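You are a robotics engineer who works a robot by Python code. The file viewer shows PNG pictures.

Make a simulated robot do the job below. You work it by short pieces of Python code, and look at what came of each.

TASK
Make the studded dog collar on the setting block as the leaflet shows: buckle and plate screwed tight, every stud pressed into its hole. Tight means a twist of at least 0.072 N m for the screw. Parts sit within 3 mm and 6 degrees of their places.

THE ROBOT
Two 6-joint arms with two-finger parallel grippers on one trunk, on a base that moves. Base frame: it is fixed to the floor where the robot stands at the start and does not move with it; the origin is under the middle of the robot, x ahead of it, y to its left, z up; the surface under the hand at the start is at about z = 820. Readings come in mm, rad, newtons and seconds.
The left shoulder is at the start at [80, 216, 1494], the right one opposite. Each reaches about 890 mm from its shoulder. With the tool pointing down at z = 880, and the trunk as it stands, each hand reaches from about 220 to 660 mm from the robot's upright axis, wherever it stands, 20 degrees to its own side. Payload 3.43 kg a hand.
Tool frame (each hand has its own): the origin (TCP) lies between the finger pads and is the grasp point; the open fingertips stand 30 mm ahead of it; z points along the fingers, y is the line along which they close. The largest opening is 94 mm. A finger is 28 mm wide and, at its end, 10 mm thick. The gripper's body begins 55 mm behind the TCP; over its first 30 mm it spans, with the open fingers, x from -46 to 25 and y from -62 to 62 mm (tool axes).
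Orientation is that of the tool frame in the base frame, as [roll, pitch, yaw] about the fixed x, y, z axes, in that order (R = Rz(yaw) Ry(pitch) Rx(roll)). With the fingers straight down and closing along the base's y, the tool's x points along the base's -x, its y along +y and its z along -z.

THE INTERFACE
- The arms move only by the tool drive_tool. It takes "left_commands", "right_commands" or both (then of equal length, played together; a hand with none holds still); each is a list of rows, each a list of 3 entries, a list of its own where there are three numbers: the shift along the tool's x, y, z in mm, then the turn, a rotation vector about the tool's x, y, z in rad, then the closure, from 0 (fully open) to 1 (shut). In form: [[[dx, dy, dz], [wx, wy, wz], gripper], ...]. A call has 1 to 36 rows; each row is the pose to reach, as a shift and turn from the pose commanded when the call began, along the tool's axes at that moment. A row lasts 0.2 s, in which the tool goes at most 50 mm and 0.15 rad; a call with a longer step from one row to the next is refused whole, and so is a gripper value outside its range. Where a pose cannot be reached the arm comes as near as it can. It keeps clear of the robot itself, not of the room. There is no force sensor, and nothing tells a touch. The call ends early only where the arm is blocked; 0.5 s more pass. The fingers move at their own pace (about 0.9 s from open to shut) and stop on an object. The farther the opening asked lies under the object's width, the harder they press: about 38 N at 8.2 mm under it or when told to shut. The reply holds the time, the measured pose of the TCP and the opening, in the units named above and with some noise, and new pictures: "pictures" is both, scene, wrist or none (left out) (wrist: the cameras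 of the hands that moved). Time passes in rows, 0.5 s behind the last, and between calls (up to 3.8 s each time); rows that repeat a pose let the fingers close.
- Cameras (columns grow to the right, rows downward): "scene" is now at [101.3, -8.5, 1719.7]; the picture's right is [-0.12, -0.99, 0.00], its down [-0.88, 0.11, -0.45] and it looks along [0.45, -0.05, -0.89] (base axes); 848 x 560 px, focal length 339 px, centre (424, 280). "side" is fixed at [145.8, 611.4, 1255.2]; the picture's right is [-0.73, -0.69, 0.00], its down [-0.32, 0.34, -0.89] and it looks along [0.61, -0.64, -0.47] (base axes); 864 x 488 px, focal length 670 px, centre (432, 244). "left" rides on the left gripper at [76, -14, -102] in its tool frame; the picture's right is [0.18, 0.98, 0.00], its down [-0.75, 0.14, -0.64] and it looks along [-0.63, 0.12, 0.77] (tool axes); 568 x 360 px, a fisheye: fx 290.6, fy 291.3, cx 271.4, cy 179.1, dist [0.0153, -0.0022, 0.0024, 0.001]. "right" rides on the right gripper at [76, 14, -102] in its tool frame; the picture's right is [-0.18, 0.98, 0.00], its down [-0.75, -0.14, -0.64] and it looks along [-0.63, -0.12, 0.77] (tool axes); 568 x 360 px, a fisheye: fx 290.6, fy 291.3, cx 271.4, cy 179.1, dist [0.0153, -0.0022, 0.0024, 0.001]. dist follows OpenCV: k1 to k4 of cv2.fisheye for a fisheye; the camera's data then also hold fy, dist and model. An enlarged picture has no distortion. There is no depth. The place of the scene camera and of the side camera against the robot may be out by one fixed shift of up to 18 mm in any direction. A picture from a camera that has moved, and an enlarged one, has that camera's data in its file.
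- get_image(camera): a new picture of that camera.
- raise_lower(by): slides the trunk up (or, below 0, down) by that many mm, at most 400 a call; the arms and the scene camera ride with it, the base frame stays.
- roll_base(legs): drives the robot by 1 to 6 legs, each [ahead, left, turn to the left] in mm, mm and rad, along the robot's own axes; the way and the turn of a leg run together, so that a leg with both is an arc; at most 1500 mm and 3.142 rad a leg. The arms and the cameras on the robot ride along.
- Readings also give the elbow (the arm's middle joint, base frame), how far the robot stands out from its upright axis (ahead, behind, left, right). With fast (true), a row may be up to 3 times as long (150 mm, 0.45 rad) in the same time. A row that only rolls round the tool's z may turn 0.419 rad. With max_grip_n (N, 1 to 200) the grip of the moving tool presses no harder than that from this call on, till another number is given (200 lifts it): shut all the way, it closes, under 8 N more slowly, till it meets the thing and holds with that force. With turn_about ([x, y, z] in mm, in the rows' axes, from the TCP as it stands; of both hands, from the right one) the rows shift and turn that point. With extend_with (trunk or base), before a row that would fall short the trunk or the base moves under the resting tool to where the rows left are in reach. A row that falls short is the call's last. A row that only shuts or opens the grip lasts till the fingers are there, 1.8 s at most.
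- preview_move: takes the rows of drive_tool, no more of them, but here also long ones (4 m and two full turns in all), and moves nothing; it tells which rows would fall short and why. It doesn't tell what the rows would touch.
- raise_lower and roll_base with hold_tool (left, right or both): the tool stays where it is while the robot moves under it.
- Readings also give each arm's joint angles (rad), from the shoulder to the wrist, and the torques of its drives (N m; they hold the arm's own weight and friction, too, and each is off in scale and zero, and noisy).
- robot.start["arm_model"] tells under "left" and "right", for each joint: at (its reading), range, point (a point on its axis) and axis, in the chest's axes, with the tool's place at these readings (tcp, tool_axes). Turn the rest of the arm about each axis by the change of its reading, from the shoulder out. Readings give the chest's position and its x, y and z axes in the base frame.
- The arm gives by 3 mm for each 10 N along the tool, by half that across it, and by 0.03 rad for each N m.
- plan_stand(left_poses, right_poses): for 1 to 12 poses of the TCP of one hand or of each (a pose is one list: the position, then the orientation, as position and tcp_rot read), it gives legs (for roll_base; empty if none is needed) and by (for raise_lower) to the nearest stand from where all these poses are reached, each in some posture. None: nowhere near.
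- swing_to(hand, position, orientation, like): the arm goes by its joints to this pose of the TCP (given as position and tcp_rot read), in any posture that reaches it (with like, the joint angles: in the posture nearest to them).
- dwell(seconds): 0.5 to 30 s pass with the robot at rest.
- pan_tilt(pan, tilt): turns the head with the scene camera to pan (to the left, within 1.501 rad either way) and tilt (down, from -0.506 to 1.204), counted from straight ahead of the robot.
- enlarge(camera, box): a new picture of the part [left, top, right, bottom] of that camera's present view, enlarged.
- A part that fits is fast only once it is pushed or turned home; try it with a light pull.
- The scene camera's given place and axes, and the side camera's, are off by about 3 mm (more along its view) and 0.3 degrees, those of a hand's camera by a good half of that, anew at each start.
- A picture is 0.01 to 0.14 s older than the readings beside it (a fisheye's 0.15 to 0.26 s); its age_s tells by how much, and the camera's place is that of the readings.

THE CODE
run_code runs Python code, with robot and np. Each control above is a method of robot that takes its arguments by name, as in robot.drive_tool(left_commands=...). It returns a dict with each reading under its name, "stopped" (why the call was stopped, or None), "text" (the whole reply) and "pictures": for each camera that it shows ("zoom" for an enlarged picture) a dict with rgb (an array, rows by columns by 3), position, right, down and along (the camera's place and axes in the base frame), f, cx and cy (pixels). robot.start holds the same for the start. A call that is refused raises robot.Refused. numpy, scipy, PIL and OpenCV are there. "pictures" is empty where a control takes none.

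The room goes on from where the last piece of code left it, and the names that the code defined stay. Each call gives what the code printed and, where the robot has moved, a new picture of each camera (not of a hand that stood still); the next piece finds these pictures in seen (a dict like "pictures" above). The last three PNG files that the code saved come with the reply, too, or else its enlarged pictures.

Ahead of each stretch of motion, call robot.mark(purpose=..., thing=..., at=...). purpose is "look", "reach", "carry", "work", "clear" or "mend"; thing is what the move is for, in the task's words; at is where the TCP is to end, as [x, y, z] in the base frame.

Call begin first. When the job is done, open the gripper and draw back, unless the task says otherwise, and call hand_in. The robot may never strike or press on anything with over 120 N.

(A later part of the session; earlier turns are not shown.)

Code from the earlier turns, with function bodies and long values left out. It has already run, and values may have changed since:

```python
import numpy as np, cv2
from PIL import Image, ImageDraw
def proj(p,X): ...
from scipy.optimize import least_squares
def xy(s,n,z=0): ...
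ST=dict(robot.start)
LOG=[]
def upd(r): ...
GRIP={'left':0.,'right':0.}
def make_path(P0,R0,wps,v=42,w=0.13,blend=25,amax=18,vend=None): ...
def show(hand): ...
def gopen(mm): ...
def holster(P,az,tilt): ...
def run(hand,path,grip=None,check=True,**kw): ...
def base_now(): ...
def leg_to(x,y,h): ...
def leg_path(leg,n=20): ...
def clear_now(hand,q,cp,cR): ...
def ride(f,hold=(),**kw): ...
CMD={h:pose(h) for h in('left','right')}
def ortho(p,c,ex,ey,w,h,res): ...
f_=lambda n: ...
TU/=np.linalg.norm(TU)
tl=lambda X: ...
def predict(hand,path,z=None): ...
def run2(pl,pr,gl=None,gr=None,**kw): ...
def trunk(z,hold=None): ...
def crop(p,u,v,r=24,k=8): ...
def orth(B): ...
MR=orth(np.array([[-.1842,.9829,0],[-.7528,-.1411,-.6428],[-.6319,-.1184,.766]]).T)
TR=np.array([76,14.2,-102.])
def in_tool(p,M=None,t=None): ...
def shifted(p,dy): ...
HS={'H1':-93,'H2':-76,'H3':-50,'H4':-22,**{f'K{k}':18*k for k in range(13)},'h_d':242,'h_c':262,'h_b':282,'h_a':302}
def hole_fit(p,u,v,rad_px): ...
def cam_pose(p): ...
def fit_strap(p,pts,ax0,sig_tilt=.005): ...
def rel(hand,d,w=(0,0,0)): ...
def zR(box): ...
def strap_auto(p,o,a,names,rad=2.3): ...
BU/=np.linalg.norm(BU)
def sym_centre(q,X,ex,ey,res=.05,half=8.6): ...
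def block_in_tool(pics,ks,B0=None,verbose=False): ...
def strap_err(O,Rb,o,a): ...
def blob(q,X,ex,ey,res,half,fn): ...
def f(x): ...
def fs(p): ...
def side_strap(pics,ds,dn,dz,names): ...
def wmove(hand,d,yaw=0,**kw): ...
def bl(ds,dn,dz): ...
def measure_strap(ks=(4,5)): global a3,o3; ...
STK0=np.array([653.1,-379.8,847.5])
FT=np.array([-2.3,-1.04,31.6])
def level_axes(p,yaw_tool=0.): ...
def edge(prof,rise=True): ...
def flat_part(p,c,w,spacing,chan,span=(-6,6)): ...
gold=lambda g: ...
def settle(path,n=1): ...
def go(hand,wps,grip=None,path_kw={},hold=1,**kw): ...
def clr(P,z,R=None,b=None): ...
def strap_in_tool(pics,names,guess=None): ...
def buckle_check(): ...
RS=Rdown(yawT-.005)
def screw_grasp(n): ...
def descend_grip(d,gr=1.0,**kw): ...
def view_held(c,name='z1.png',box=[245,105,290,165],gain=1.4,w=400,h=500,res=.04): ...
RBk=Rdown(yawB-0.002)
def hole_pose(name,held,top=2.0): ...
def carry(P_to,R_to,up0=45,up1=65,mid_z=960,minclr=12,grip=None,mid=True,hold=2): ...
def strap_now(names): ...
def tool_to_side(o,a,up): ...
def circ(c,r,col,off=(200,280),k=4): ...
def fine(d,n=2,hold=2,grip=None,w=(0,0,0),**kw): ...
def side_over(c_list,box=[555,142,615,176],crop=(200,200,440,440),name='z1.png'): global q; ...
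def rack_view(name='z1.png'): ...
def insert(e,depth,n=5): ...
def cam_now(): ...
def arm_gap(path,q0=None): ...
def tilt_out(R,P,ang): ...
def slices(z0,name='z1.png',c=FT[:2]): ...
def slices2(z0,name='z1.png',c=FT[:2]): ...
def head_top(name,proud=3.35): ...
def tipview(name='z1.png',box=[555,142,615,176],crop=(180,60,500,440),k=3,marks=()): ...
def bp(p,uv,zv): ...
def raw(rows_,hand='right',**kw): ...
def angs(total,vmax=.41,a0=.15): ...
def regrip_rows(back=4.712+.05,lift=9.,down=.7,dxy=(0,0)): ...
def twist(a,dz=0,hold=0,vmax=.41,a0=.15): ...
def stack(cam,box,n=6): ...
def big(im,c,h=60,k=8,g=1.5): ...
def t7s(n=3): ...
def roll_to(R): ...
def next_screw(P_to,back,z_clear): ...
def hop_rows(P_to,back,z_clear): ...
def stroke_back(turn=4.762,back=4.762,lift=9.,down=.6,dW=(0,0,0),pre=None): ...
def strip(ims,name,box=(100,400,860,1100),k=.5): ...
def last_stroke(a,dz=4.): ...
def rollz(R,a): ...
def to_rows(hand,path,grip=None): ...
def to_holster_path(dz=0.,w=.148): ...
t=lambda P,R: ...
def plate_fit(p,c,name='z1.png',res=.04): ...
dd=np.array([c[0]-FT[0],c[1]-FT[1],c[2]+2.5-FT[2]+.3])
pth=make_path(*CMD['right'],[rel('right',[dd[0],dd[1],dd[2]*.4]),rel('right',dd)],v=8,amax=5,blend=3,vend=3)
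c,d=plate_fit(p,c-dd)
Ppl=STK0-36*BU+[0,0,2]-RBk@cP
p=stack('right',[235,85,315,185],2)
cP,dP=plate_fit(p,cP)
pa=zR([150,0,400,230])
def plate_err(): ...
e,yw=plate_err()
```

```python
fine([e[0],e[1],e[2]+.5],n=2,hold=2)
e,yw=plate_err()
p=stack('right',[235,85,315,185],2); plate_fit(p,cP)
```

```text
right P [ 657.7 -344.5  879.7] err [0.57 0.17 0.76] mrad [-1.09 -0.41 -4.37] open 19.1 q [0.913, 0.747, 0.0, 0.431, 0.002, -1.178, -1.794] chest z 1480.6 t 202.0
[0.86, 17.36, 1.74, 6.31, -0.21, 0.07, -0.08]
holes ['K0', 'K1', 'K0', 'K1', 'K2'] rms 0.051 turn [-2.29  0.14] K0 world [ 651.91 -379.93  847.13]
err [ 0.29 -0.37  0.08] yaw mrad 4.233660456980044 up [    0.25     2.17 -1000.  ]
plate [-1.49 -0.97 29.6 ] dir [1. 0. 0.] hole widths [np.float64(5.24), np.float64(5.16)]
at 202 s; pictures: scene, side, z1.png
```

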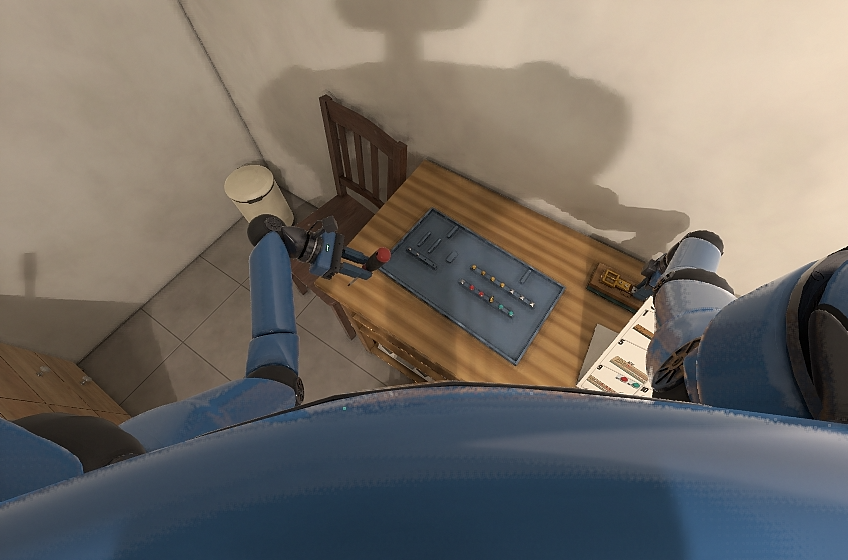

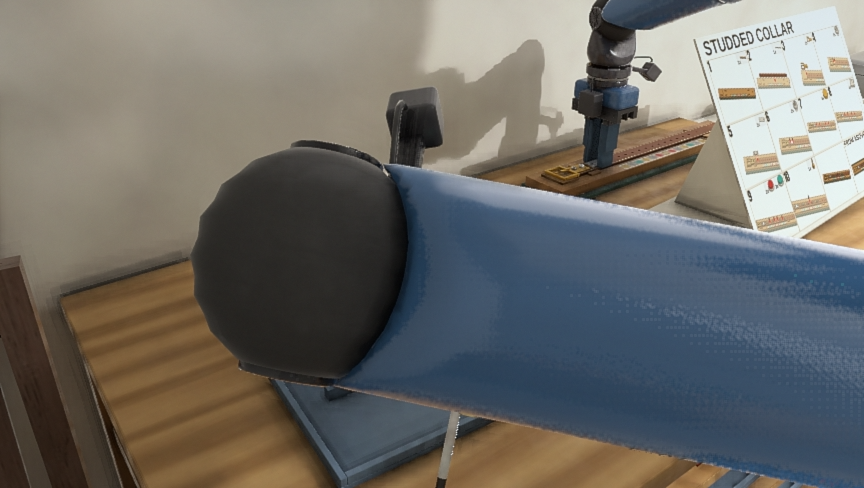

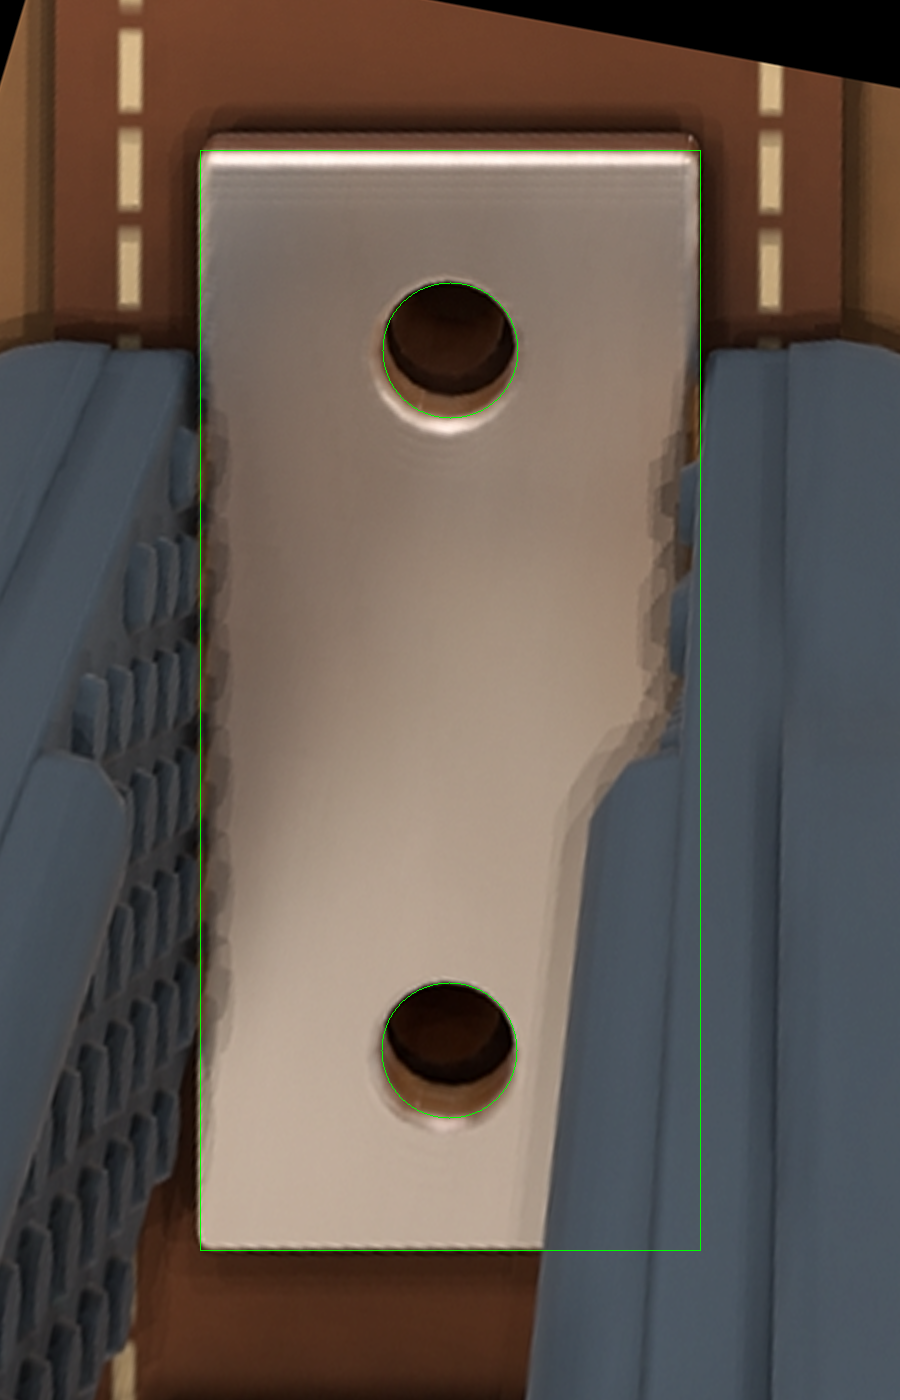

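```python
robot.mark(purpose="clear",thing="plate",at=[float(x) for x in CMD['right'][0]+[0,0,45]])
run('right',[CMD['right']],gopen(27)); show('right')
p=stack('right',[235,85,315,185],2); c2,d2=plate_fit(p,cP)
o,a,up=strap_now(['K0','K1','K2']); print('plate off its holes',c2-(o-36*a+2*up),(d2[1]-a[1])*1000)
PLOFF=c2-(o-36*a+2*up)
def to_tray(P_to,R_to,grip,up0=50,up1=50,mid_z=965):
    P=CMD['right'][0]; wps=[(P+[0,0,up0],None),(xy(10,680,mid_z),R_to),(P_to+[0,0,up1],R_to),(P_to,None)]
    path=make_path(*CMD['right'],wps,blend=25,amax=14,vend=9); pr,qq=predict('right',path)
    print(len(path),'rows; clearance',min(c[0] for c in pr),'ik',max(c[1] for c in pr)); assert min(c[0] for c in pr)>12 and max(c[1] for c in pr)<.5
    run('right',path,[GRIP['right']]*4+[grip]*(len(path)-4))
G2=np.array([521,216.9,870])-60*TU
robot.mark(purpose="reach",thing="plate screw",at=[float(x) for x in G2])
to_tray(G2+[0,0,12+36],RS,gopen(19.5),up1=35)
trunk(1444); show('right')
p=zR([205,10,335,190]); Image.fromarray(p['rgb']).save('z2.png')
```

```text
right P [ 657.5 -344.9  879.6] err [ 0.37 -0.23  0.66] mrad [-1.09 -0.41 -4.37] open 27.1 q [0.915, 0.744, 0.0, 0.436, 0.0, -1.18, -1.796] chest z 1480.6 t 202.8
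plate [-1.78  0.31 29.66] dir [ 1. -0.  0.] hole widths [np.float64(5.24), np.float64(5.2)]
holes ['K0', 'K1', 'K0', 'K1', 'K2'] rms 0.05 turn [-0.43 -0.36] K0 world [ 650.57 -379.84  847.11]
plate off its holes [-0.25  0.43 -0.16] -7.091766224473629
21 rows; clearance 18 ik 0.0
trunk 1444.0 t 208.5
right P [537.9 273.  880.4] err [ 1.86 -1.98 -1.6 ] mrad [-0.66 -2.51 -0.77] open 19.4 q [-0.29, 0.698, 0.0, 0.653, -0.003, -1.351, -0.503] chest z 1444.5 t 208.5
at 208 s; pictures: scene, right, left, side, z1.png, z2.png
```

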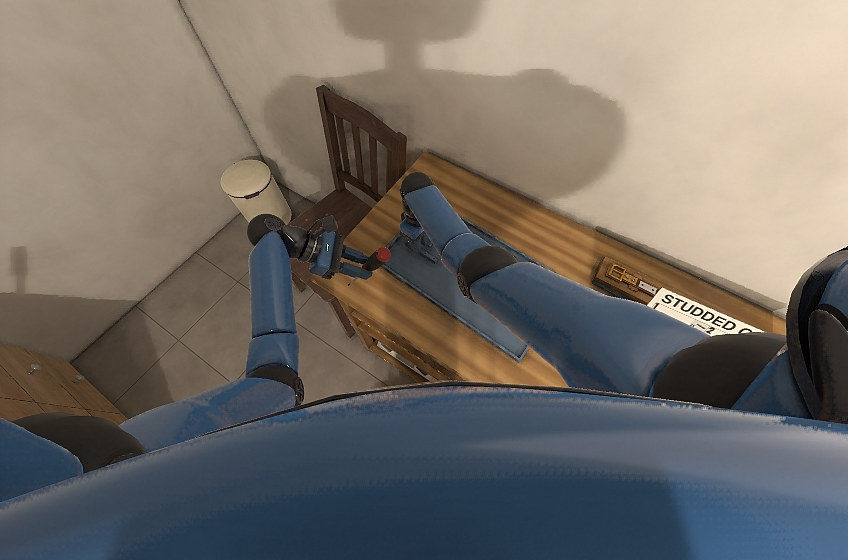

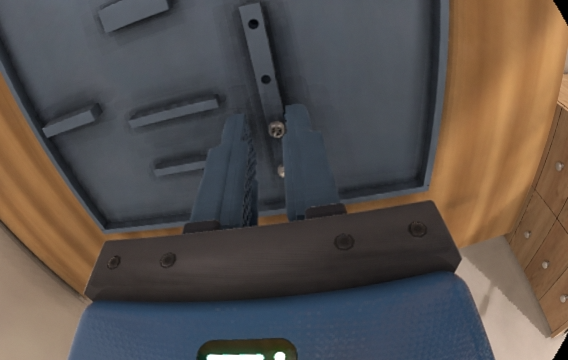

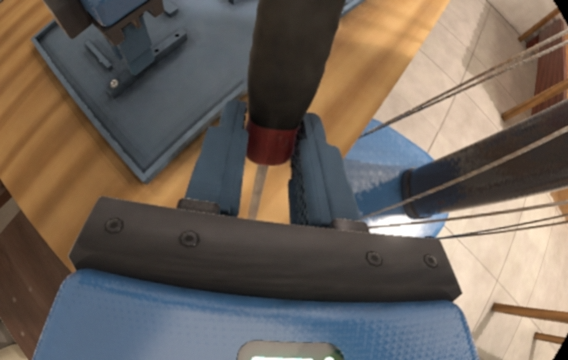

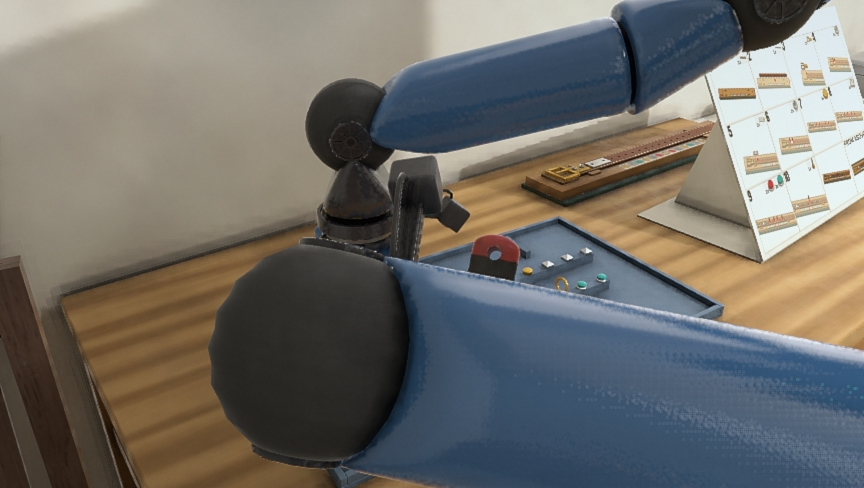

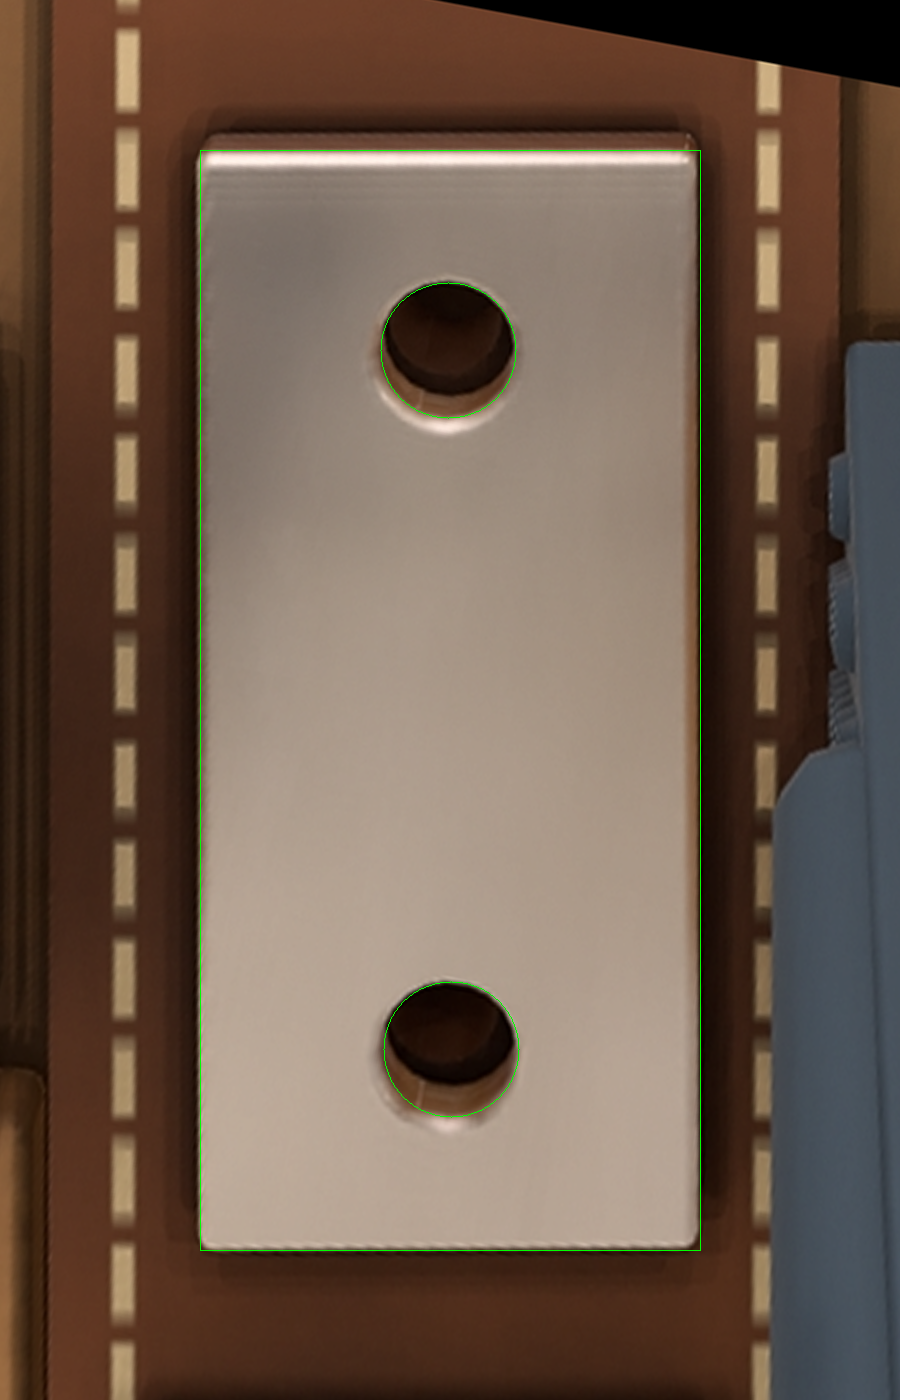

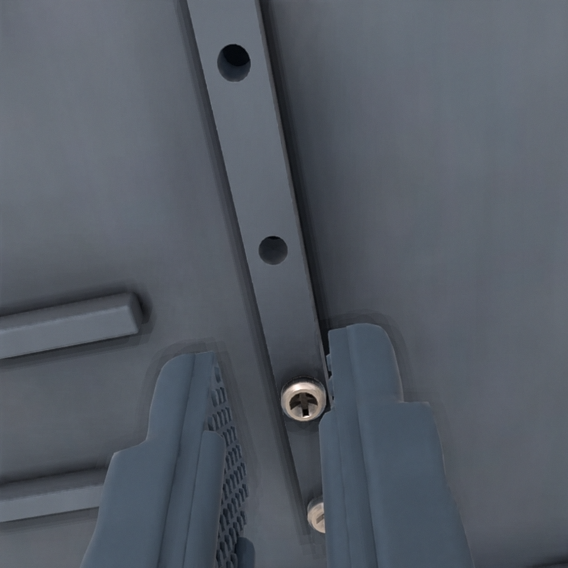

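```python
def rack_fit(X0,offs,dia=None,name='z1.png',pics=None,head=(4,4.5)):
    """X0: guess of the rack's top under the part (camera-tool frame); offs: places of empty holes along the rack"""
    pics=pics or [zR([215,0,320,105]),zR([225,60,325,160]),zR([140,0,400,110])]
    ex,ey,up=level_axes(pics[0]); P,R=cam_pose(pics[0]); a0=R.T@TU; a=a0.copy(); o=np.array(X0,float); sd=np.cross(up,a0); sm=np.mean(offs)
    for it in range(4):
        ob=[]
        for p in pics:
            q=in_tool(p)
            for s_ in offs:
                X=o+s_*a; uv=proj(q,X); rp=2.5*p['f']/np.dot(X-TR,MR[:,2])
                if min(uv)<rp*1.6 or max(uv)>568-rp*1.6: continue
                r=blob(q,X,a,np.cross(a,up),.04,4.2 if it else 5.5,lambda im:im[...,2]<.8*np.median(np.r_[im[:6,im.shape[1]//3:-im.shape[1]//3,2].ravel(),im[im.shape[0]//3:-im.shape[0]//3,:6,2].ravel(),im[im.shape[0]//3:-im.shape[0]//3,-6:,2].ravel()]))
                if r is not None and abs(r[1][0]-r[1][1])<.5 and 3<r[1][0]<6: ob.append((q,s_,proj(q,r[0]),r[1]))
        def mk(x):
            an=a0+x[3]/1e3*sd+x[4]/1e3*up; an/=np.linalg.norm(an); return x[:3]-sm*an,an
        def f(x):
            on,an=mk(x); return np.r_[np.concatenate([proj(q,on+s_*an)-uv for q,s_,uv,_ in ob])/.1,x[3]/10,x[4]/2.,(x[2]-X0[2])/2.]
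        s=least_squares(f,np.r_[o+sm*a,0,0]); o,a=mk(s.x)
    print('holes',[(x[1],x[3].round(2)) for x in ob],'rms',round(float(np.sqrt(np.mean(s.fun[:-3]**2))*.1),3),'turn',s.x[3:],'top',o,'world',P+R@o)
    if name:
        q=in_tool(pics[1]); im=np.clip(ortho(q,o+head[0]*up,ey,-ex,500,600,.04)*1.3,0,255).astype(np.uint8).copy()
        cv2.circle(im,(250,300),int(head[1]/.04),(0,255,0),1); cv2.drawMarker(im,(250,300),(0,255,0),cv2.MARKER_CROSS,20,1); Image.fromarray(im).save(name)
    return o,a,up
Pc,Rc=cam_now()
S2W=G2+RS@[-7.3,-1,33.3]; print(S2W)
o,a,up=rack_fit(Rc.T@(S2W-Pc),[30,60])
```

```text
cam - cmd (tool) [ 0.38 -2.24  1.56] turn [3.7  2.79 0.95]
[538.88 281.79 836.7 ]
holes [(30, array([5.24, 5.28])), (60, array([5.28, 5.28])), (30, array([5.28, 5.28])), (30, array([5.32, 5.36])), (60, array([5.28, 5.36]))] rms 0.146 turn [ 2.37 -0.03] top [-6.49  1.78 42.4 ] world [538.17 280.62 838.01]
at 208 s; pictures: z1.png
```

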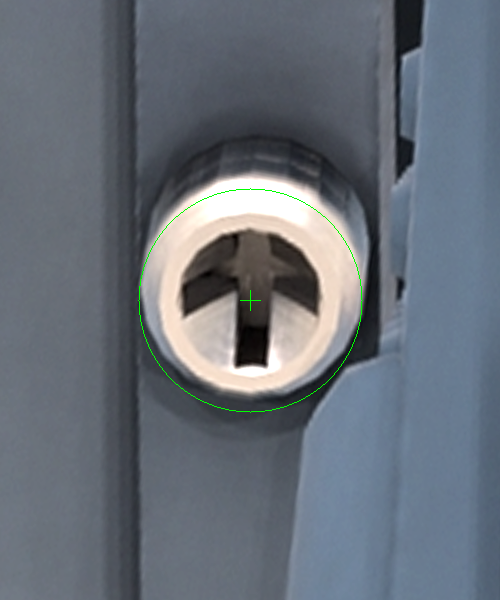

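```python
HELD0=np.array([-7.3,-1.04,32.3])
dd=o-HELD0; print(dd)
fine(dd,n=3,hold=2)
o,a,up=rack_fit(o-dd,[30,60])
```

```text
[ 0.81  2.82 10.1 ]
right P [535.9 273.4 868.1] err [ 2.79 -1.52 -3.8 ] mrad [-0.66 -2.51 -0.77] open 19.4 q [-0.293, 0.709, 0.0, 0.597, -0.003, -1.306, -0.499] chest z 1443.8 t 209.5
[0.4, 18.17, 1.65, 7.83, -0.08, -0.2, -0.04]
holes [(30, array([5.16, 5.32])), (60, array([5.24, 5.32])), (30, array([5.2 , 5.28])), (30, array([5.36, 5.36])), (60, array([5.28, 5.36]))] rms 0.167 turn [2.   0.01] top [-7.65 -1.   32.27] world [538.32 281.39 837.94]
at 210 s; pictures: scene, right, side, z1.png
```

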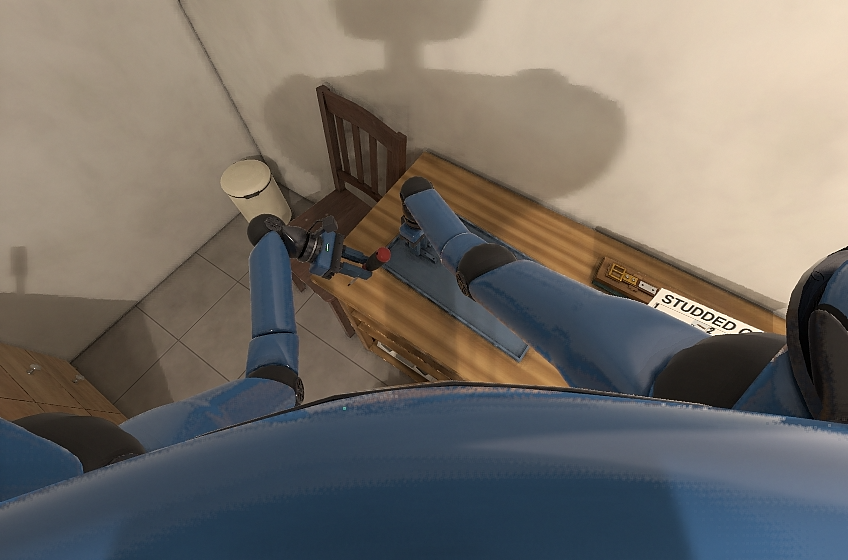

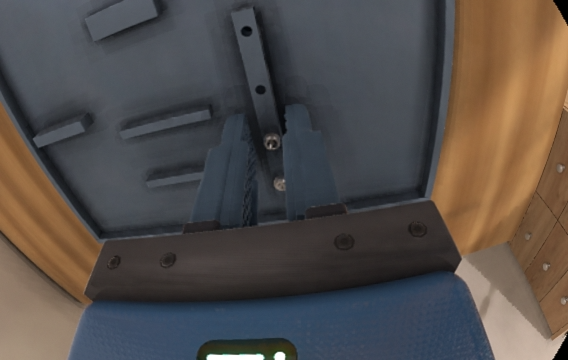

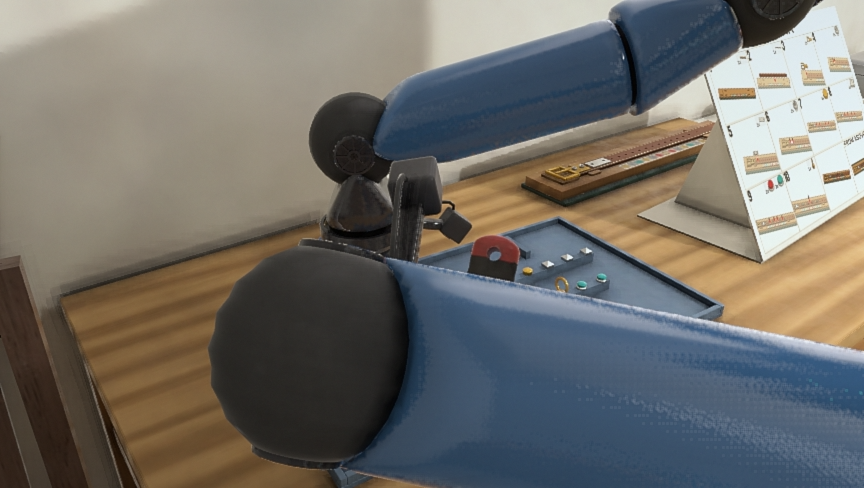

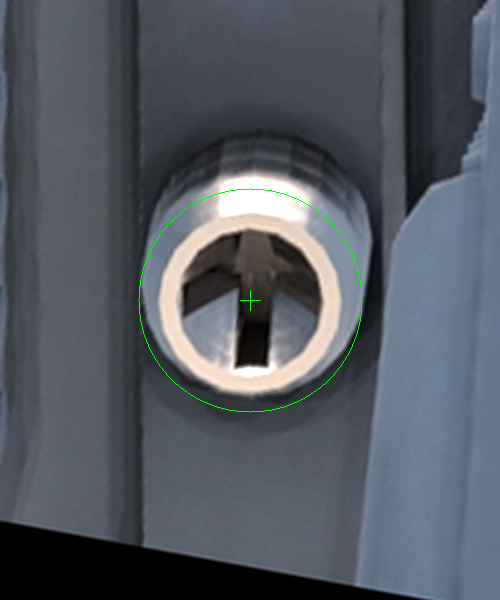

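```python
run('right',[CMD['right']],1.0); show('right')
assert 7.5<ST['right_opening']<8.8
held=np.array([o[0],-1.0,o[2]+7])      # tip of the shank
P3=STK0+HS['H3']*BU+[0,0,2]-RBk@held; print(P3)
robot.mark(purpose="carry",thing="plate screw",at=[float(x) for x in P3-[0,0,3.7]])
trunk(1482)
carry(P3+[0,0,8],RBk,up0=15,up1=50,mid_z=955,hold=3)
upd(robot.dwell(seconds=.5))
def held_view(c,r,name='z1.png',box=[245,110,295,170],n=2):
    p=stack('right',box,n); ex,ey,up=level_axes(p)
    im=np.clip(ortho(in_tool(p),np.array(c,float),ey,-ex,600,700,.025)*1.3,0,255).astype(np.uint8).copy()
    for rr in np.atleast_1d(r): cv2.circle(im,(300,350),int(rr/.025),(0,255,0),1)
    cv2.drawMarker(im,(300,350),(0,255,0),cv2.MARKER_CROSS,20,1); Image.fromarray(im).save(name); return p,im
held_view(held-[0,0,11],[2.8,3.45])
o,a,up=strap_now(['K0','K1','K2']); print('hole-tip',o+HS['H3']*a+2*up-held)
pa=zR([200,30,350,200]); Image.fromarray(pa['rgb']).save('z2.png')
```

```text
right P [535.9 273.5 868.5] err [ 2.79 -1.42 -3.4 ] mrad [-0.66 -2.51 -0.77] open 7.8 q [-0.293, 0.71, 0.0, 0.595, -0.003, -1.306, -0.499] chest z 1443.8 t 210.3
[ 659.45 -337.91  888.77]
trunk 1482.0 t 211.4
21 rows; clearance 20 ik 0.0
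right P [ 660.  -339.9  895.1] err [ 0.55 -1.99 -1.67] mrad [-4.04  0.12 -0.76] open 7.8 q [0.901, 0.677, 0.0, 0.62, -0.003, -1.295, -1.777] chest z 1480.5 t 216.1
holes ['K0', 'K1', 'K0', 'K1', 'K2'] rms 0.055 turn [-1.66 -0.5 ] K0 world [ 651.67 -379.65  848.92]
hole-tip [-1.87  0.86  5.9 ]
at 217 s; pictures: scene, right, left, side, z1.png, z2.png
```

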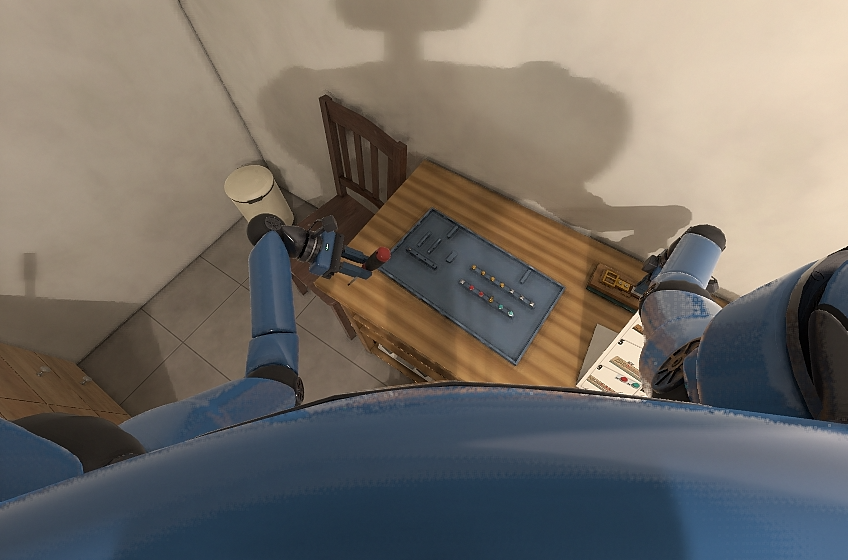

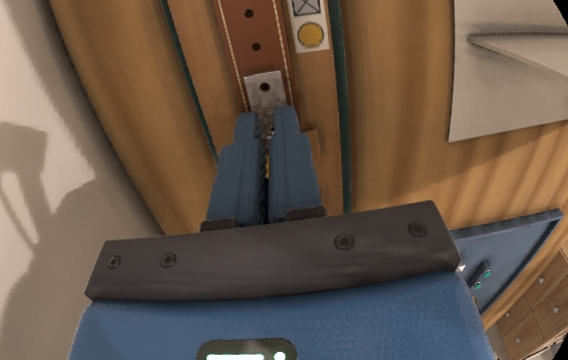

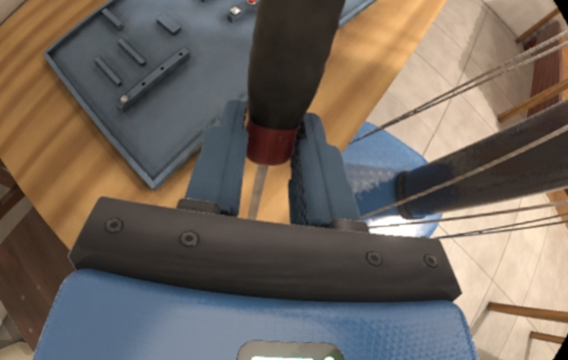

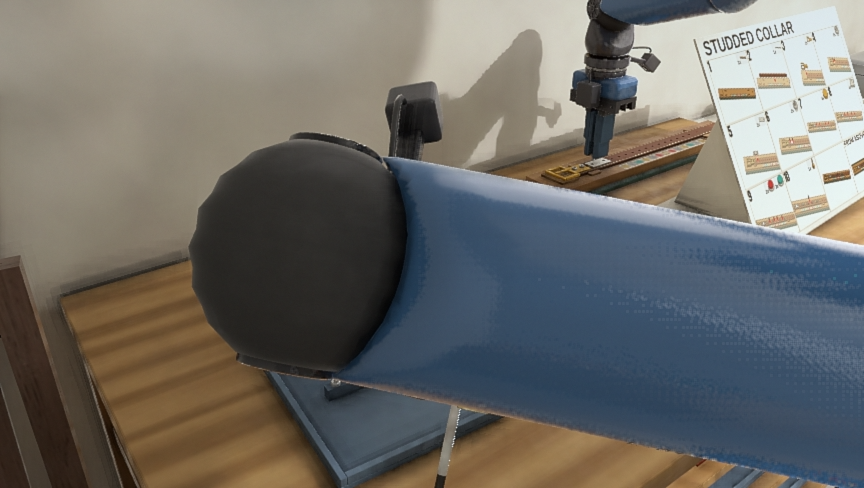

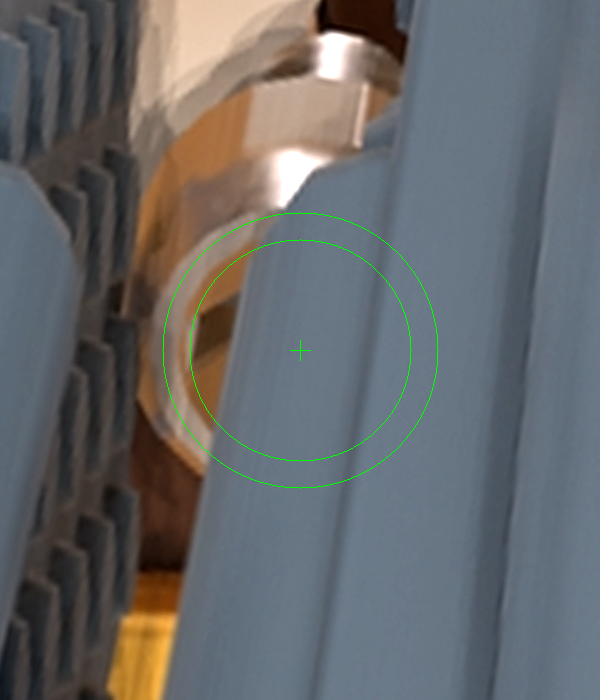

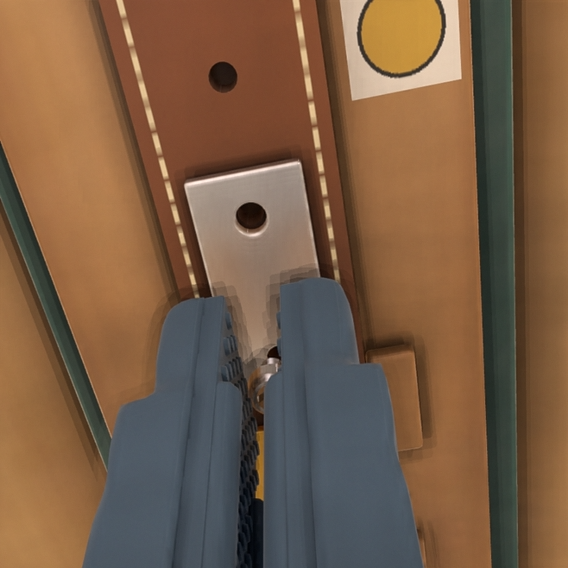

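```python
held=held+[-.1,-.05,0]
def tip_err(nm,names,top=2.,off=(0,0,0)):
    global o,a,up
    o,a,up=strap_now(names); e=o+HS[nm]*a+top*up+np.array(off)-held; print('hole-tip',e); return e
e=o+HS['H3']*a+2*up+[0,.12,0]-held
fine([e[0],e[1],e[2]-2.2],n=2,hold=3)
e=tip_err('H3',['K0','K1','K2'],off=(0,.12,0))
tipview('z1.png',box=[565,140,625,174],crop=(200,100,560,440))
```

```text
right P [ 659.7 -335.3  890. ] err [ 0.95  0.69 -3.07] mrad [-4.04  0.12 -0.76] open 7.8 q [0.897, 0.681, 0.0, 0.6, -0.003, -1.279, -1.772] chest z 1480.5 t 217.8
[0.29, 18.48, 1.51, 7.22, -0.07, -0.04, -0.01]
holes ['K0', 'K1', 'K0', 'K1', 'K2'] rms 0.054 turn [-0.6  -0.35] K0 world [ 652.36 -378.28  848.56]
hole-tip [0.65 0.06 2.36]
at 218 s; pictures: scene, right, side, z1.png
```

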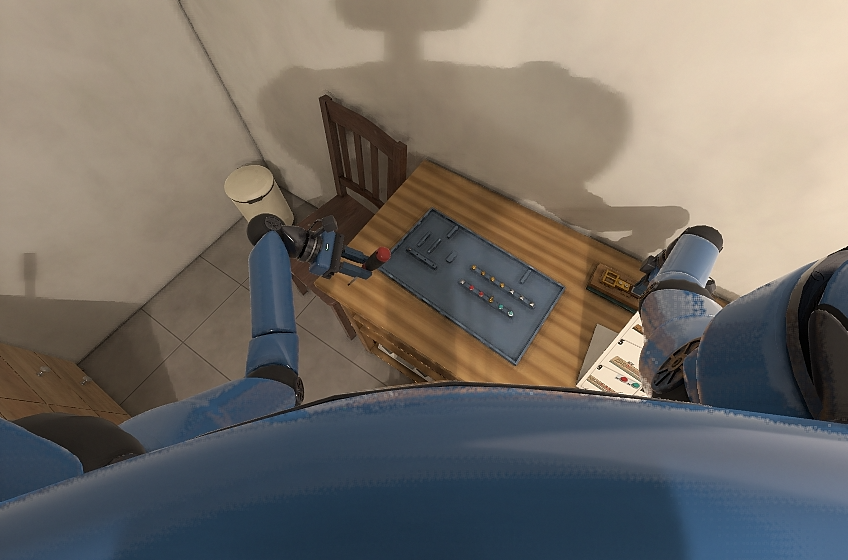

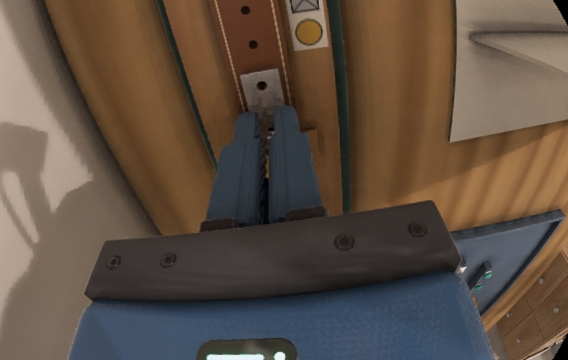

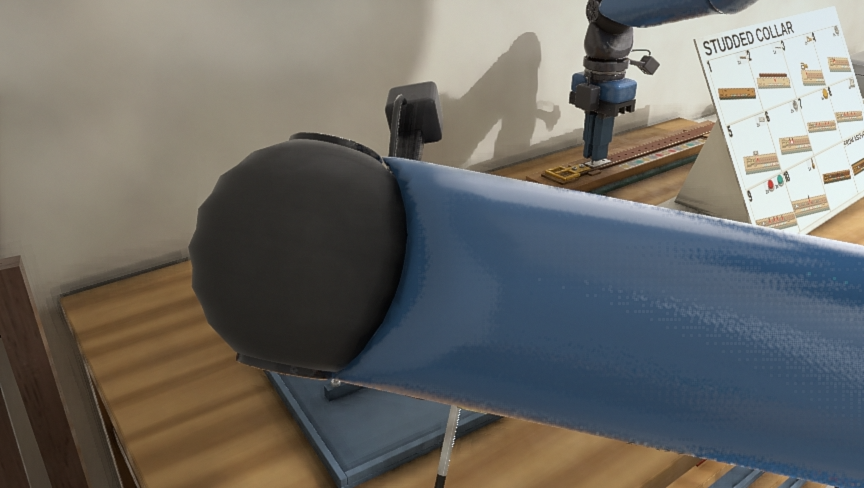

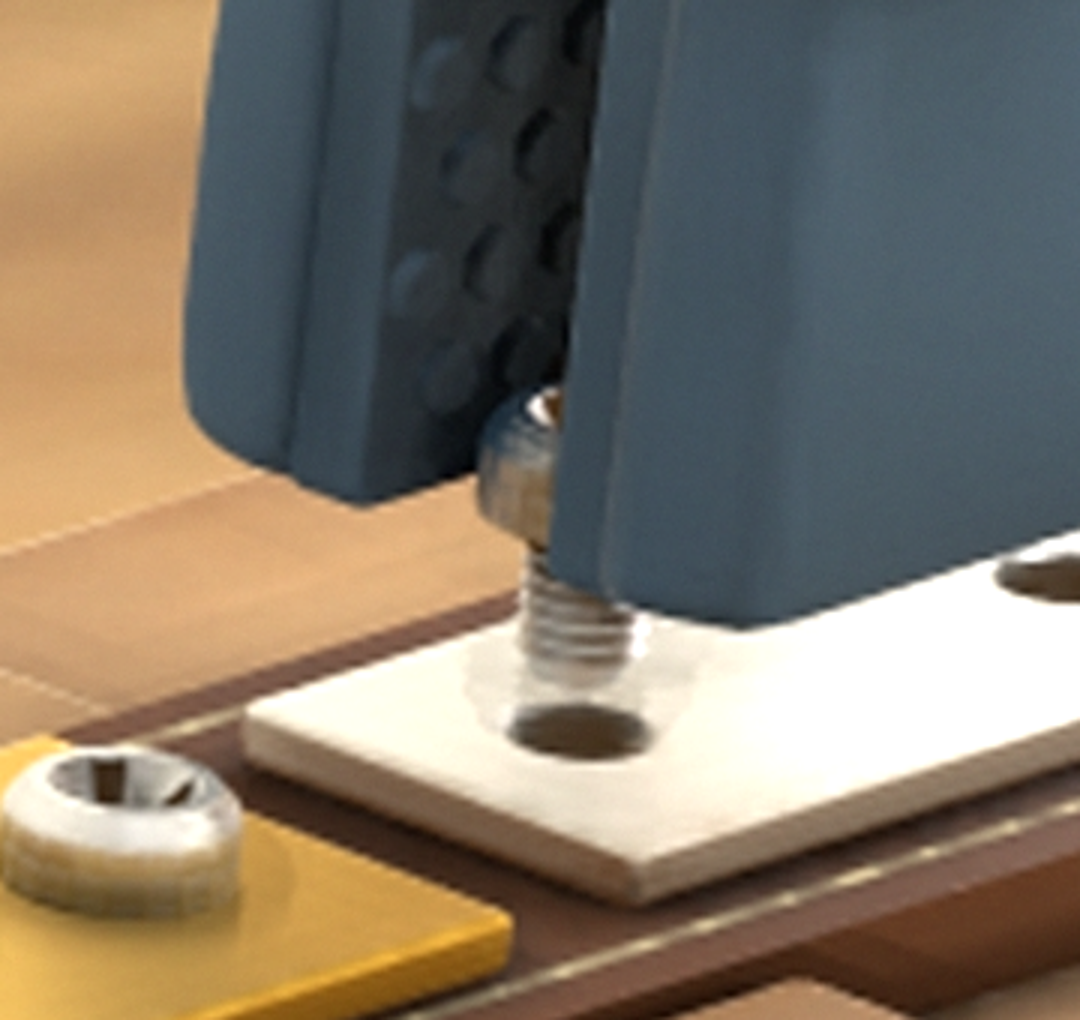

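```python
insert([e[0]*.7,e[1]],e[2]+2+1.7+1.3,n=5)
e=tip_err('H3',['K0','K1','K2'],top=0)
tipview('z1.png',box=[565,140,625,174],crop=(200,100,560,440))
```

```text
right P [ 660.3 -337.9  888.8] err [ 1.69 -1.47  3.1 ] mrad [-1.62 -3.36 -0.76] open 7.8 q [0.899, 0.705, 0.0, 0.539, 0.0, -1.243, -1.777] chest z 1480.4 t 219.2
[0.9, 14.53, 1.67, 5.32, -0.24, 0.21, -0.11]
holes ['K0', 'K1', 'K0', 'K1', 'K2'] rms 0.045 turn [-1.32 -0.21] K0 world [ 652.11 -380.45  847.83]
hole-tip [0.15 1.39 1.63]
at 219 s; pictures: scene, side, z1.png
```

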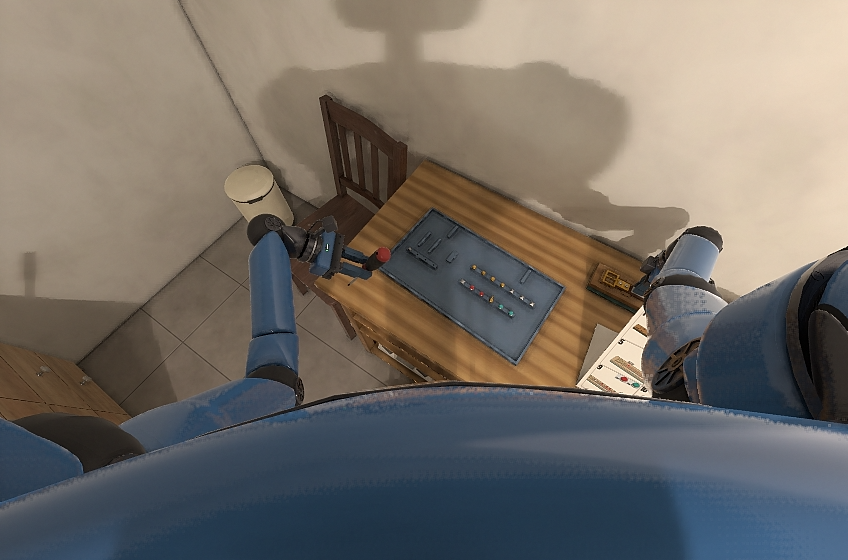

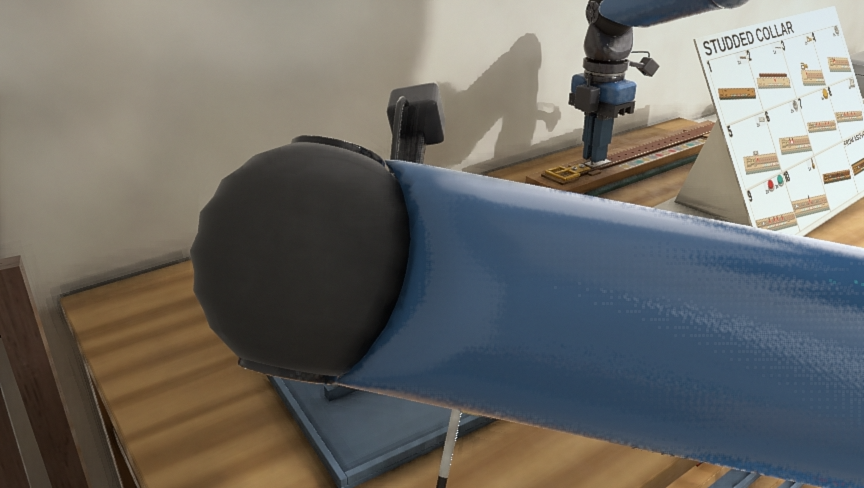

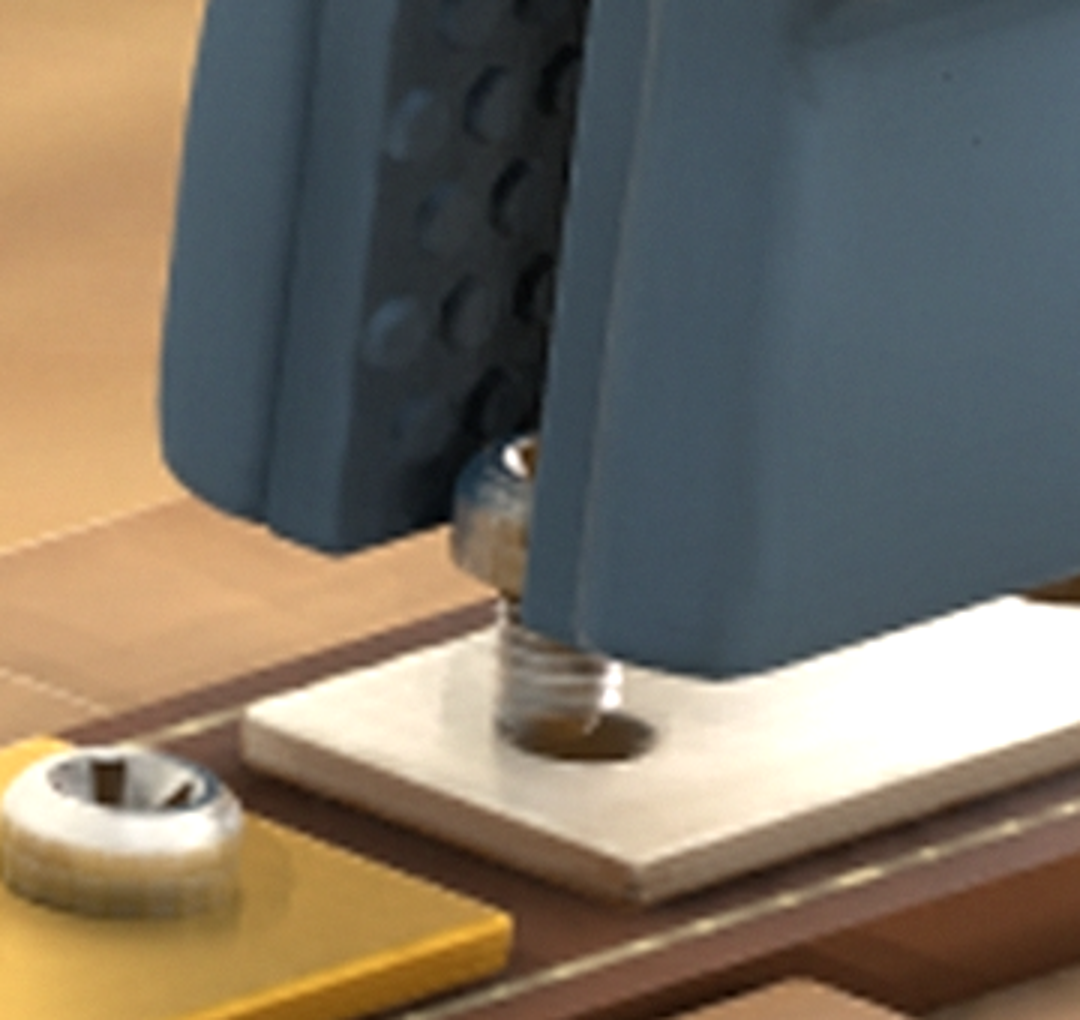

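```python
robot.mark(purpose="mend",thing="plate screw",at=[float(x) for x in P3-[0,0,3.7]])
path=[rel('right',[0,0,-4.5]),rel('right',[.1,1.0,-6.3])]
run('right',settle(path,3)); show('right'); print(ST['right_joint torques'])
e=tip_err('H3',['K0','K1','K2'],off=(0,.12,0))
for l in LOG[-16:]: print(l['time'],l['right_joint angles'],l['left_joint angles'],l['chest position'],l['trunk travel left (down, up)'])
Image.fromarray(zR([200,30,350,200])['rgb']).save('z1.png')
```

```text
right P [ 658.7 -338.9  889.4] err [ 1.1  -2.55 -2.6 ] mrad [-1.26 -1.39 -0.76] open 7.8 q [0.899, 0.674, 0.0, 0.609, -0.002, -1.279, -1.775] chest z 1480.8 t 220.4
[0.43, 18.63, 1.71, 7.17, -0.08, -0.13, -0.06]
holes ['K0', 'K1', 'K0', 'K1', 'K2'] rms 0.058 turn [-2.13 -0.21] K0 world [ 654.26 -380.23  847.18]
hole-tip [-0.15 -1.12  1.51]
195.0 [-0.12, 0.675, 0.0, 0.517, -0.002, -1.194, -0.682] [0.096, 0.236, 0.0, 1.475, 0.923, -1.84, 1.539] [-28.2, 15.8, 1480.9] [-811.0, 29.0]
199.3 [0.915, 0.698, 0.0, 0.572, 0.0, -1.272, -1.787] [0.096, 0.236, 0.0, 1.475, 0.923, -1.84, 1.539] [-27.4, 15.0, 1479.7] [-811.0, 29.0]
199.8 [0.915, 0.696, 0.0, 0.574, 0.0, -1.272, -1.787] [0.096, 0.236, 0.0, 1.475, 0.923, -1.84, 1.539] [-27.3, 14.9, 1479.7] [-811.0, 29.0]
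201.1 [0.913, 0.74, 0.0, 0.456, 0.0, -1.197, -1.794] [0.096, 0.236, 0.0, 1.475, 0.923, -1.84, 1.539] [-27.3, 14.9, 1479.7] [-811.0, 29.0]
202.0 [0.913, 0.747, 0.0, 0.431, 0.002, -1.178, -1.794] [0.096, 0.236, 0.0, 1.475, 0.923, -1.84, 1.539] [-29.0, 16.7, 1480.6] [-811.0, 29.0]
202.8 [0.915, 0.744, 0.0, 0.436, 0.0, -1.18, -1.796] [0.096, 0.236, 0.0, 1.475, 0.923, -1.84, 1.539] [-29.0, 16.6, 1480.6] [-811.0, 29.0]
207.4 [-0.291, 0.7, 0.0, 0.646, -0.003, -1.346, -0.501] [0.096, 0.236, 0.0, 1.475, 0.923, -1.84, 1.539] [-28.5, 16.4, 1480.6] [-811.0, 29.0]
208.5 [-0.29, 0.698, 0.0, 0.653, -0.003, -1.351, -0.503] [0.096, 0.236, 0.0, 1.477, 0.925, -1.841, 1.541] [-27.6, 15.1, 1444.5] [-775.0, 65.0]
209.5 [-0.293, 0.709, 0.0, 0.597, -0.003, -1.306, -0.499] [0.096, 0.236, 0.0, 1.477, 0.925, -1.84, 1.541] [-27.5, 15.7, 1443.8] [-775.0, 65.0]
210.3 [-0.293, 0.71, 0.0, 0.595, -0.003, -1.306, -0.499] [0.096, 0.236, 0.0, 1.477, 0.925, -1.84, 1.541] [-27.8, 15.5, 1443.8] [-775.0, 65.0]
211.4 [-0.295, 0.709, 0.0, 0.602, -0.003, -1.311, -0.499] [0.096, 0.237, 0.0, 1.478, 0.925, -1.843, 1.543] [-27.6, 16.5, 1481.1] [-813.0, 27.0]
216.1 [0.901, 0.677, 0.0, 0.62, -0.003, -1.295, -1.777] [0.096, 0.237, 0.0, 1.48, 0.925, -1.843, 1.545] [-27.0, 15.3, 1480.5] [-813.0, 27.0]
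216.6 [0.901, 0.677, 0.0, 0.62, -0.003, -1.295, -1.777] [0.096, 0.237, 0.0, 1.48, 0.925, -1.843, 1.545] [-26.9, 15.3, 1480.5] [-813.0, 27.0]
217.8 [0.897, 0.681, 0.0, 0.6, -0.003, -1.279, -1.772] [0.096, 0.237, 0.0, 1.48, 0.925, -1.843, 1.545] [-26.9, 15.4, 1480.5] [-813.0, 27.0]
219.2 [0.899, 0.705, 0.0, 0.539, 0.0, -1.243, -1.777] [0.096, 0.236, 0.0, 1.48, 0.925, -1.841, 1.543] [-30.4, 17.1, 1480.4] [-813.0, 27.0]
220.4 [0.899, 0.674, 0.0, 0.609, -0.002, -1.279, -1.775] [0.096, 0.236, 0.0, 1.48, 0.925, -1.843, 1.545] [-26.8, 15.8, 1480.8] [-813.0, 27.0]
at 220 s; pictures: scene, side, z1.png
```

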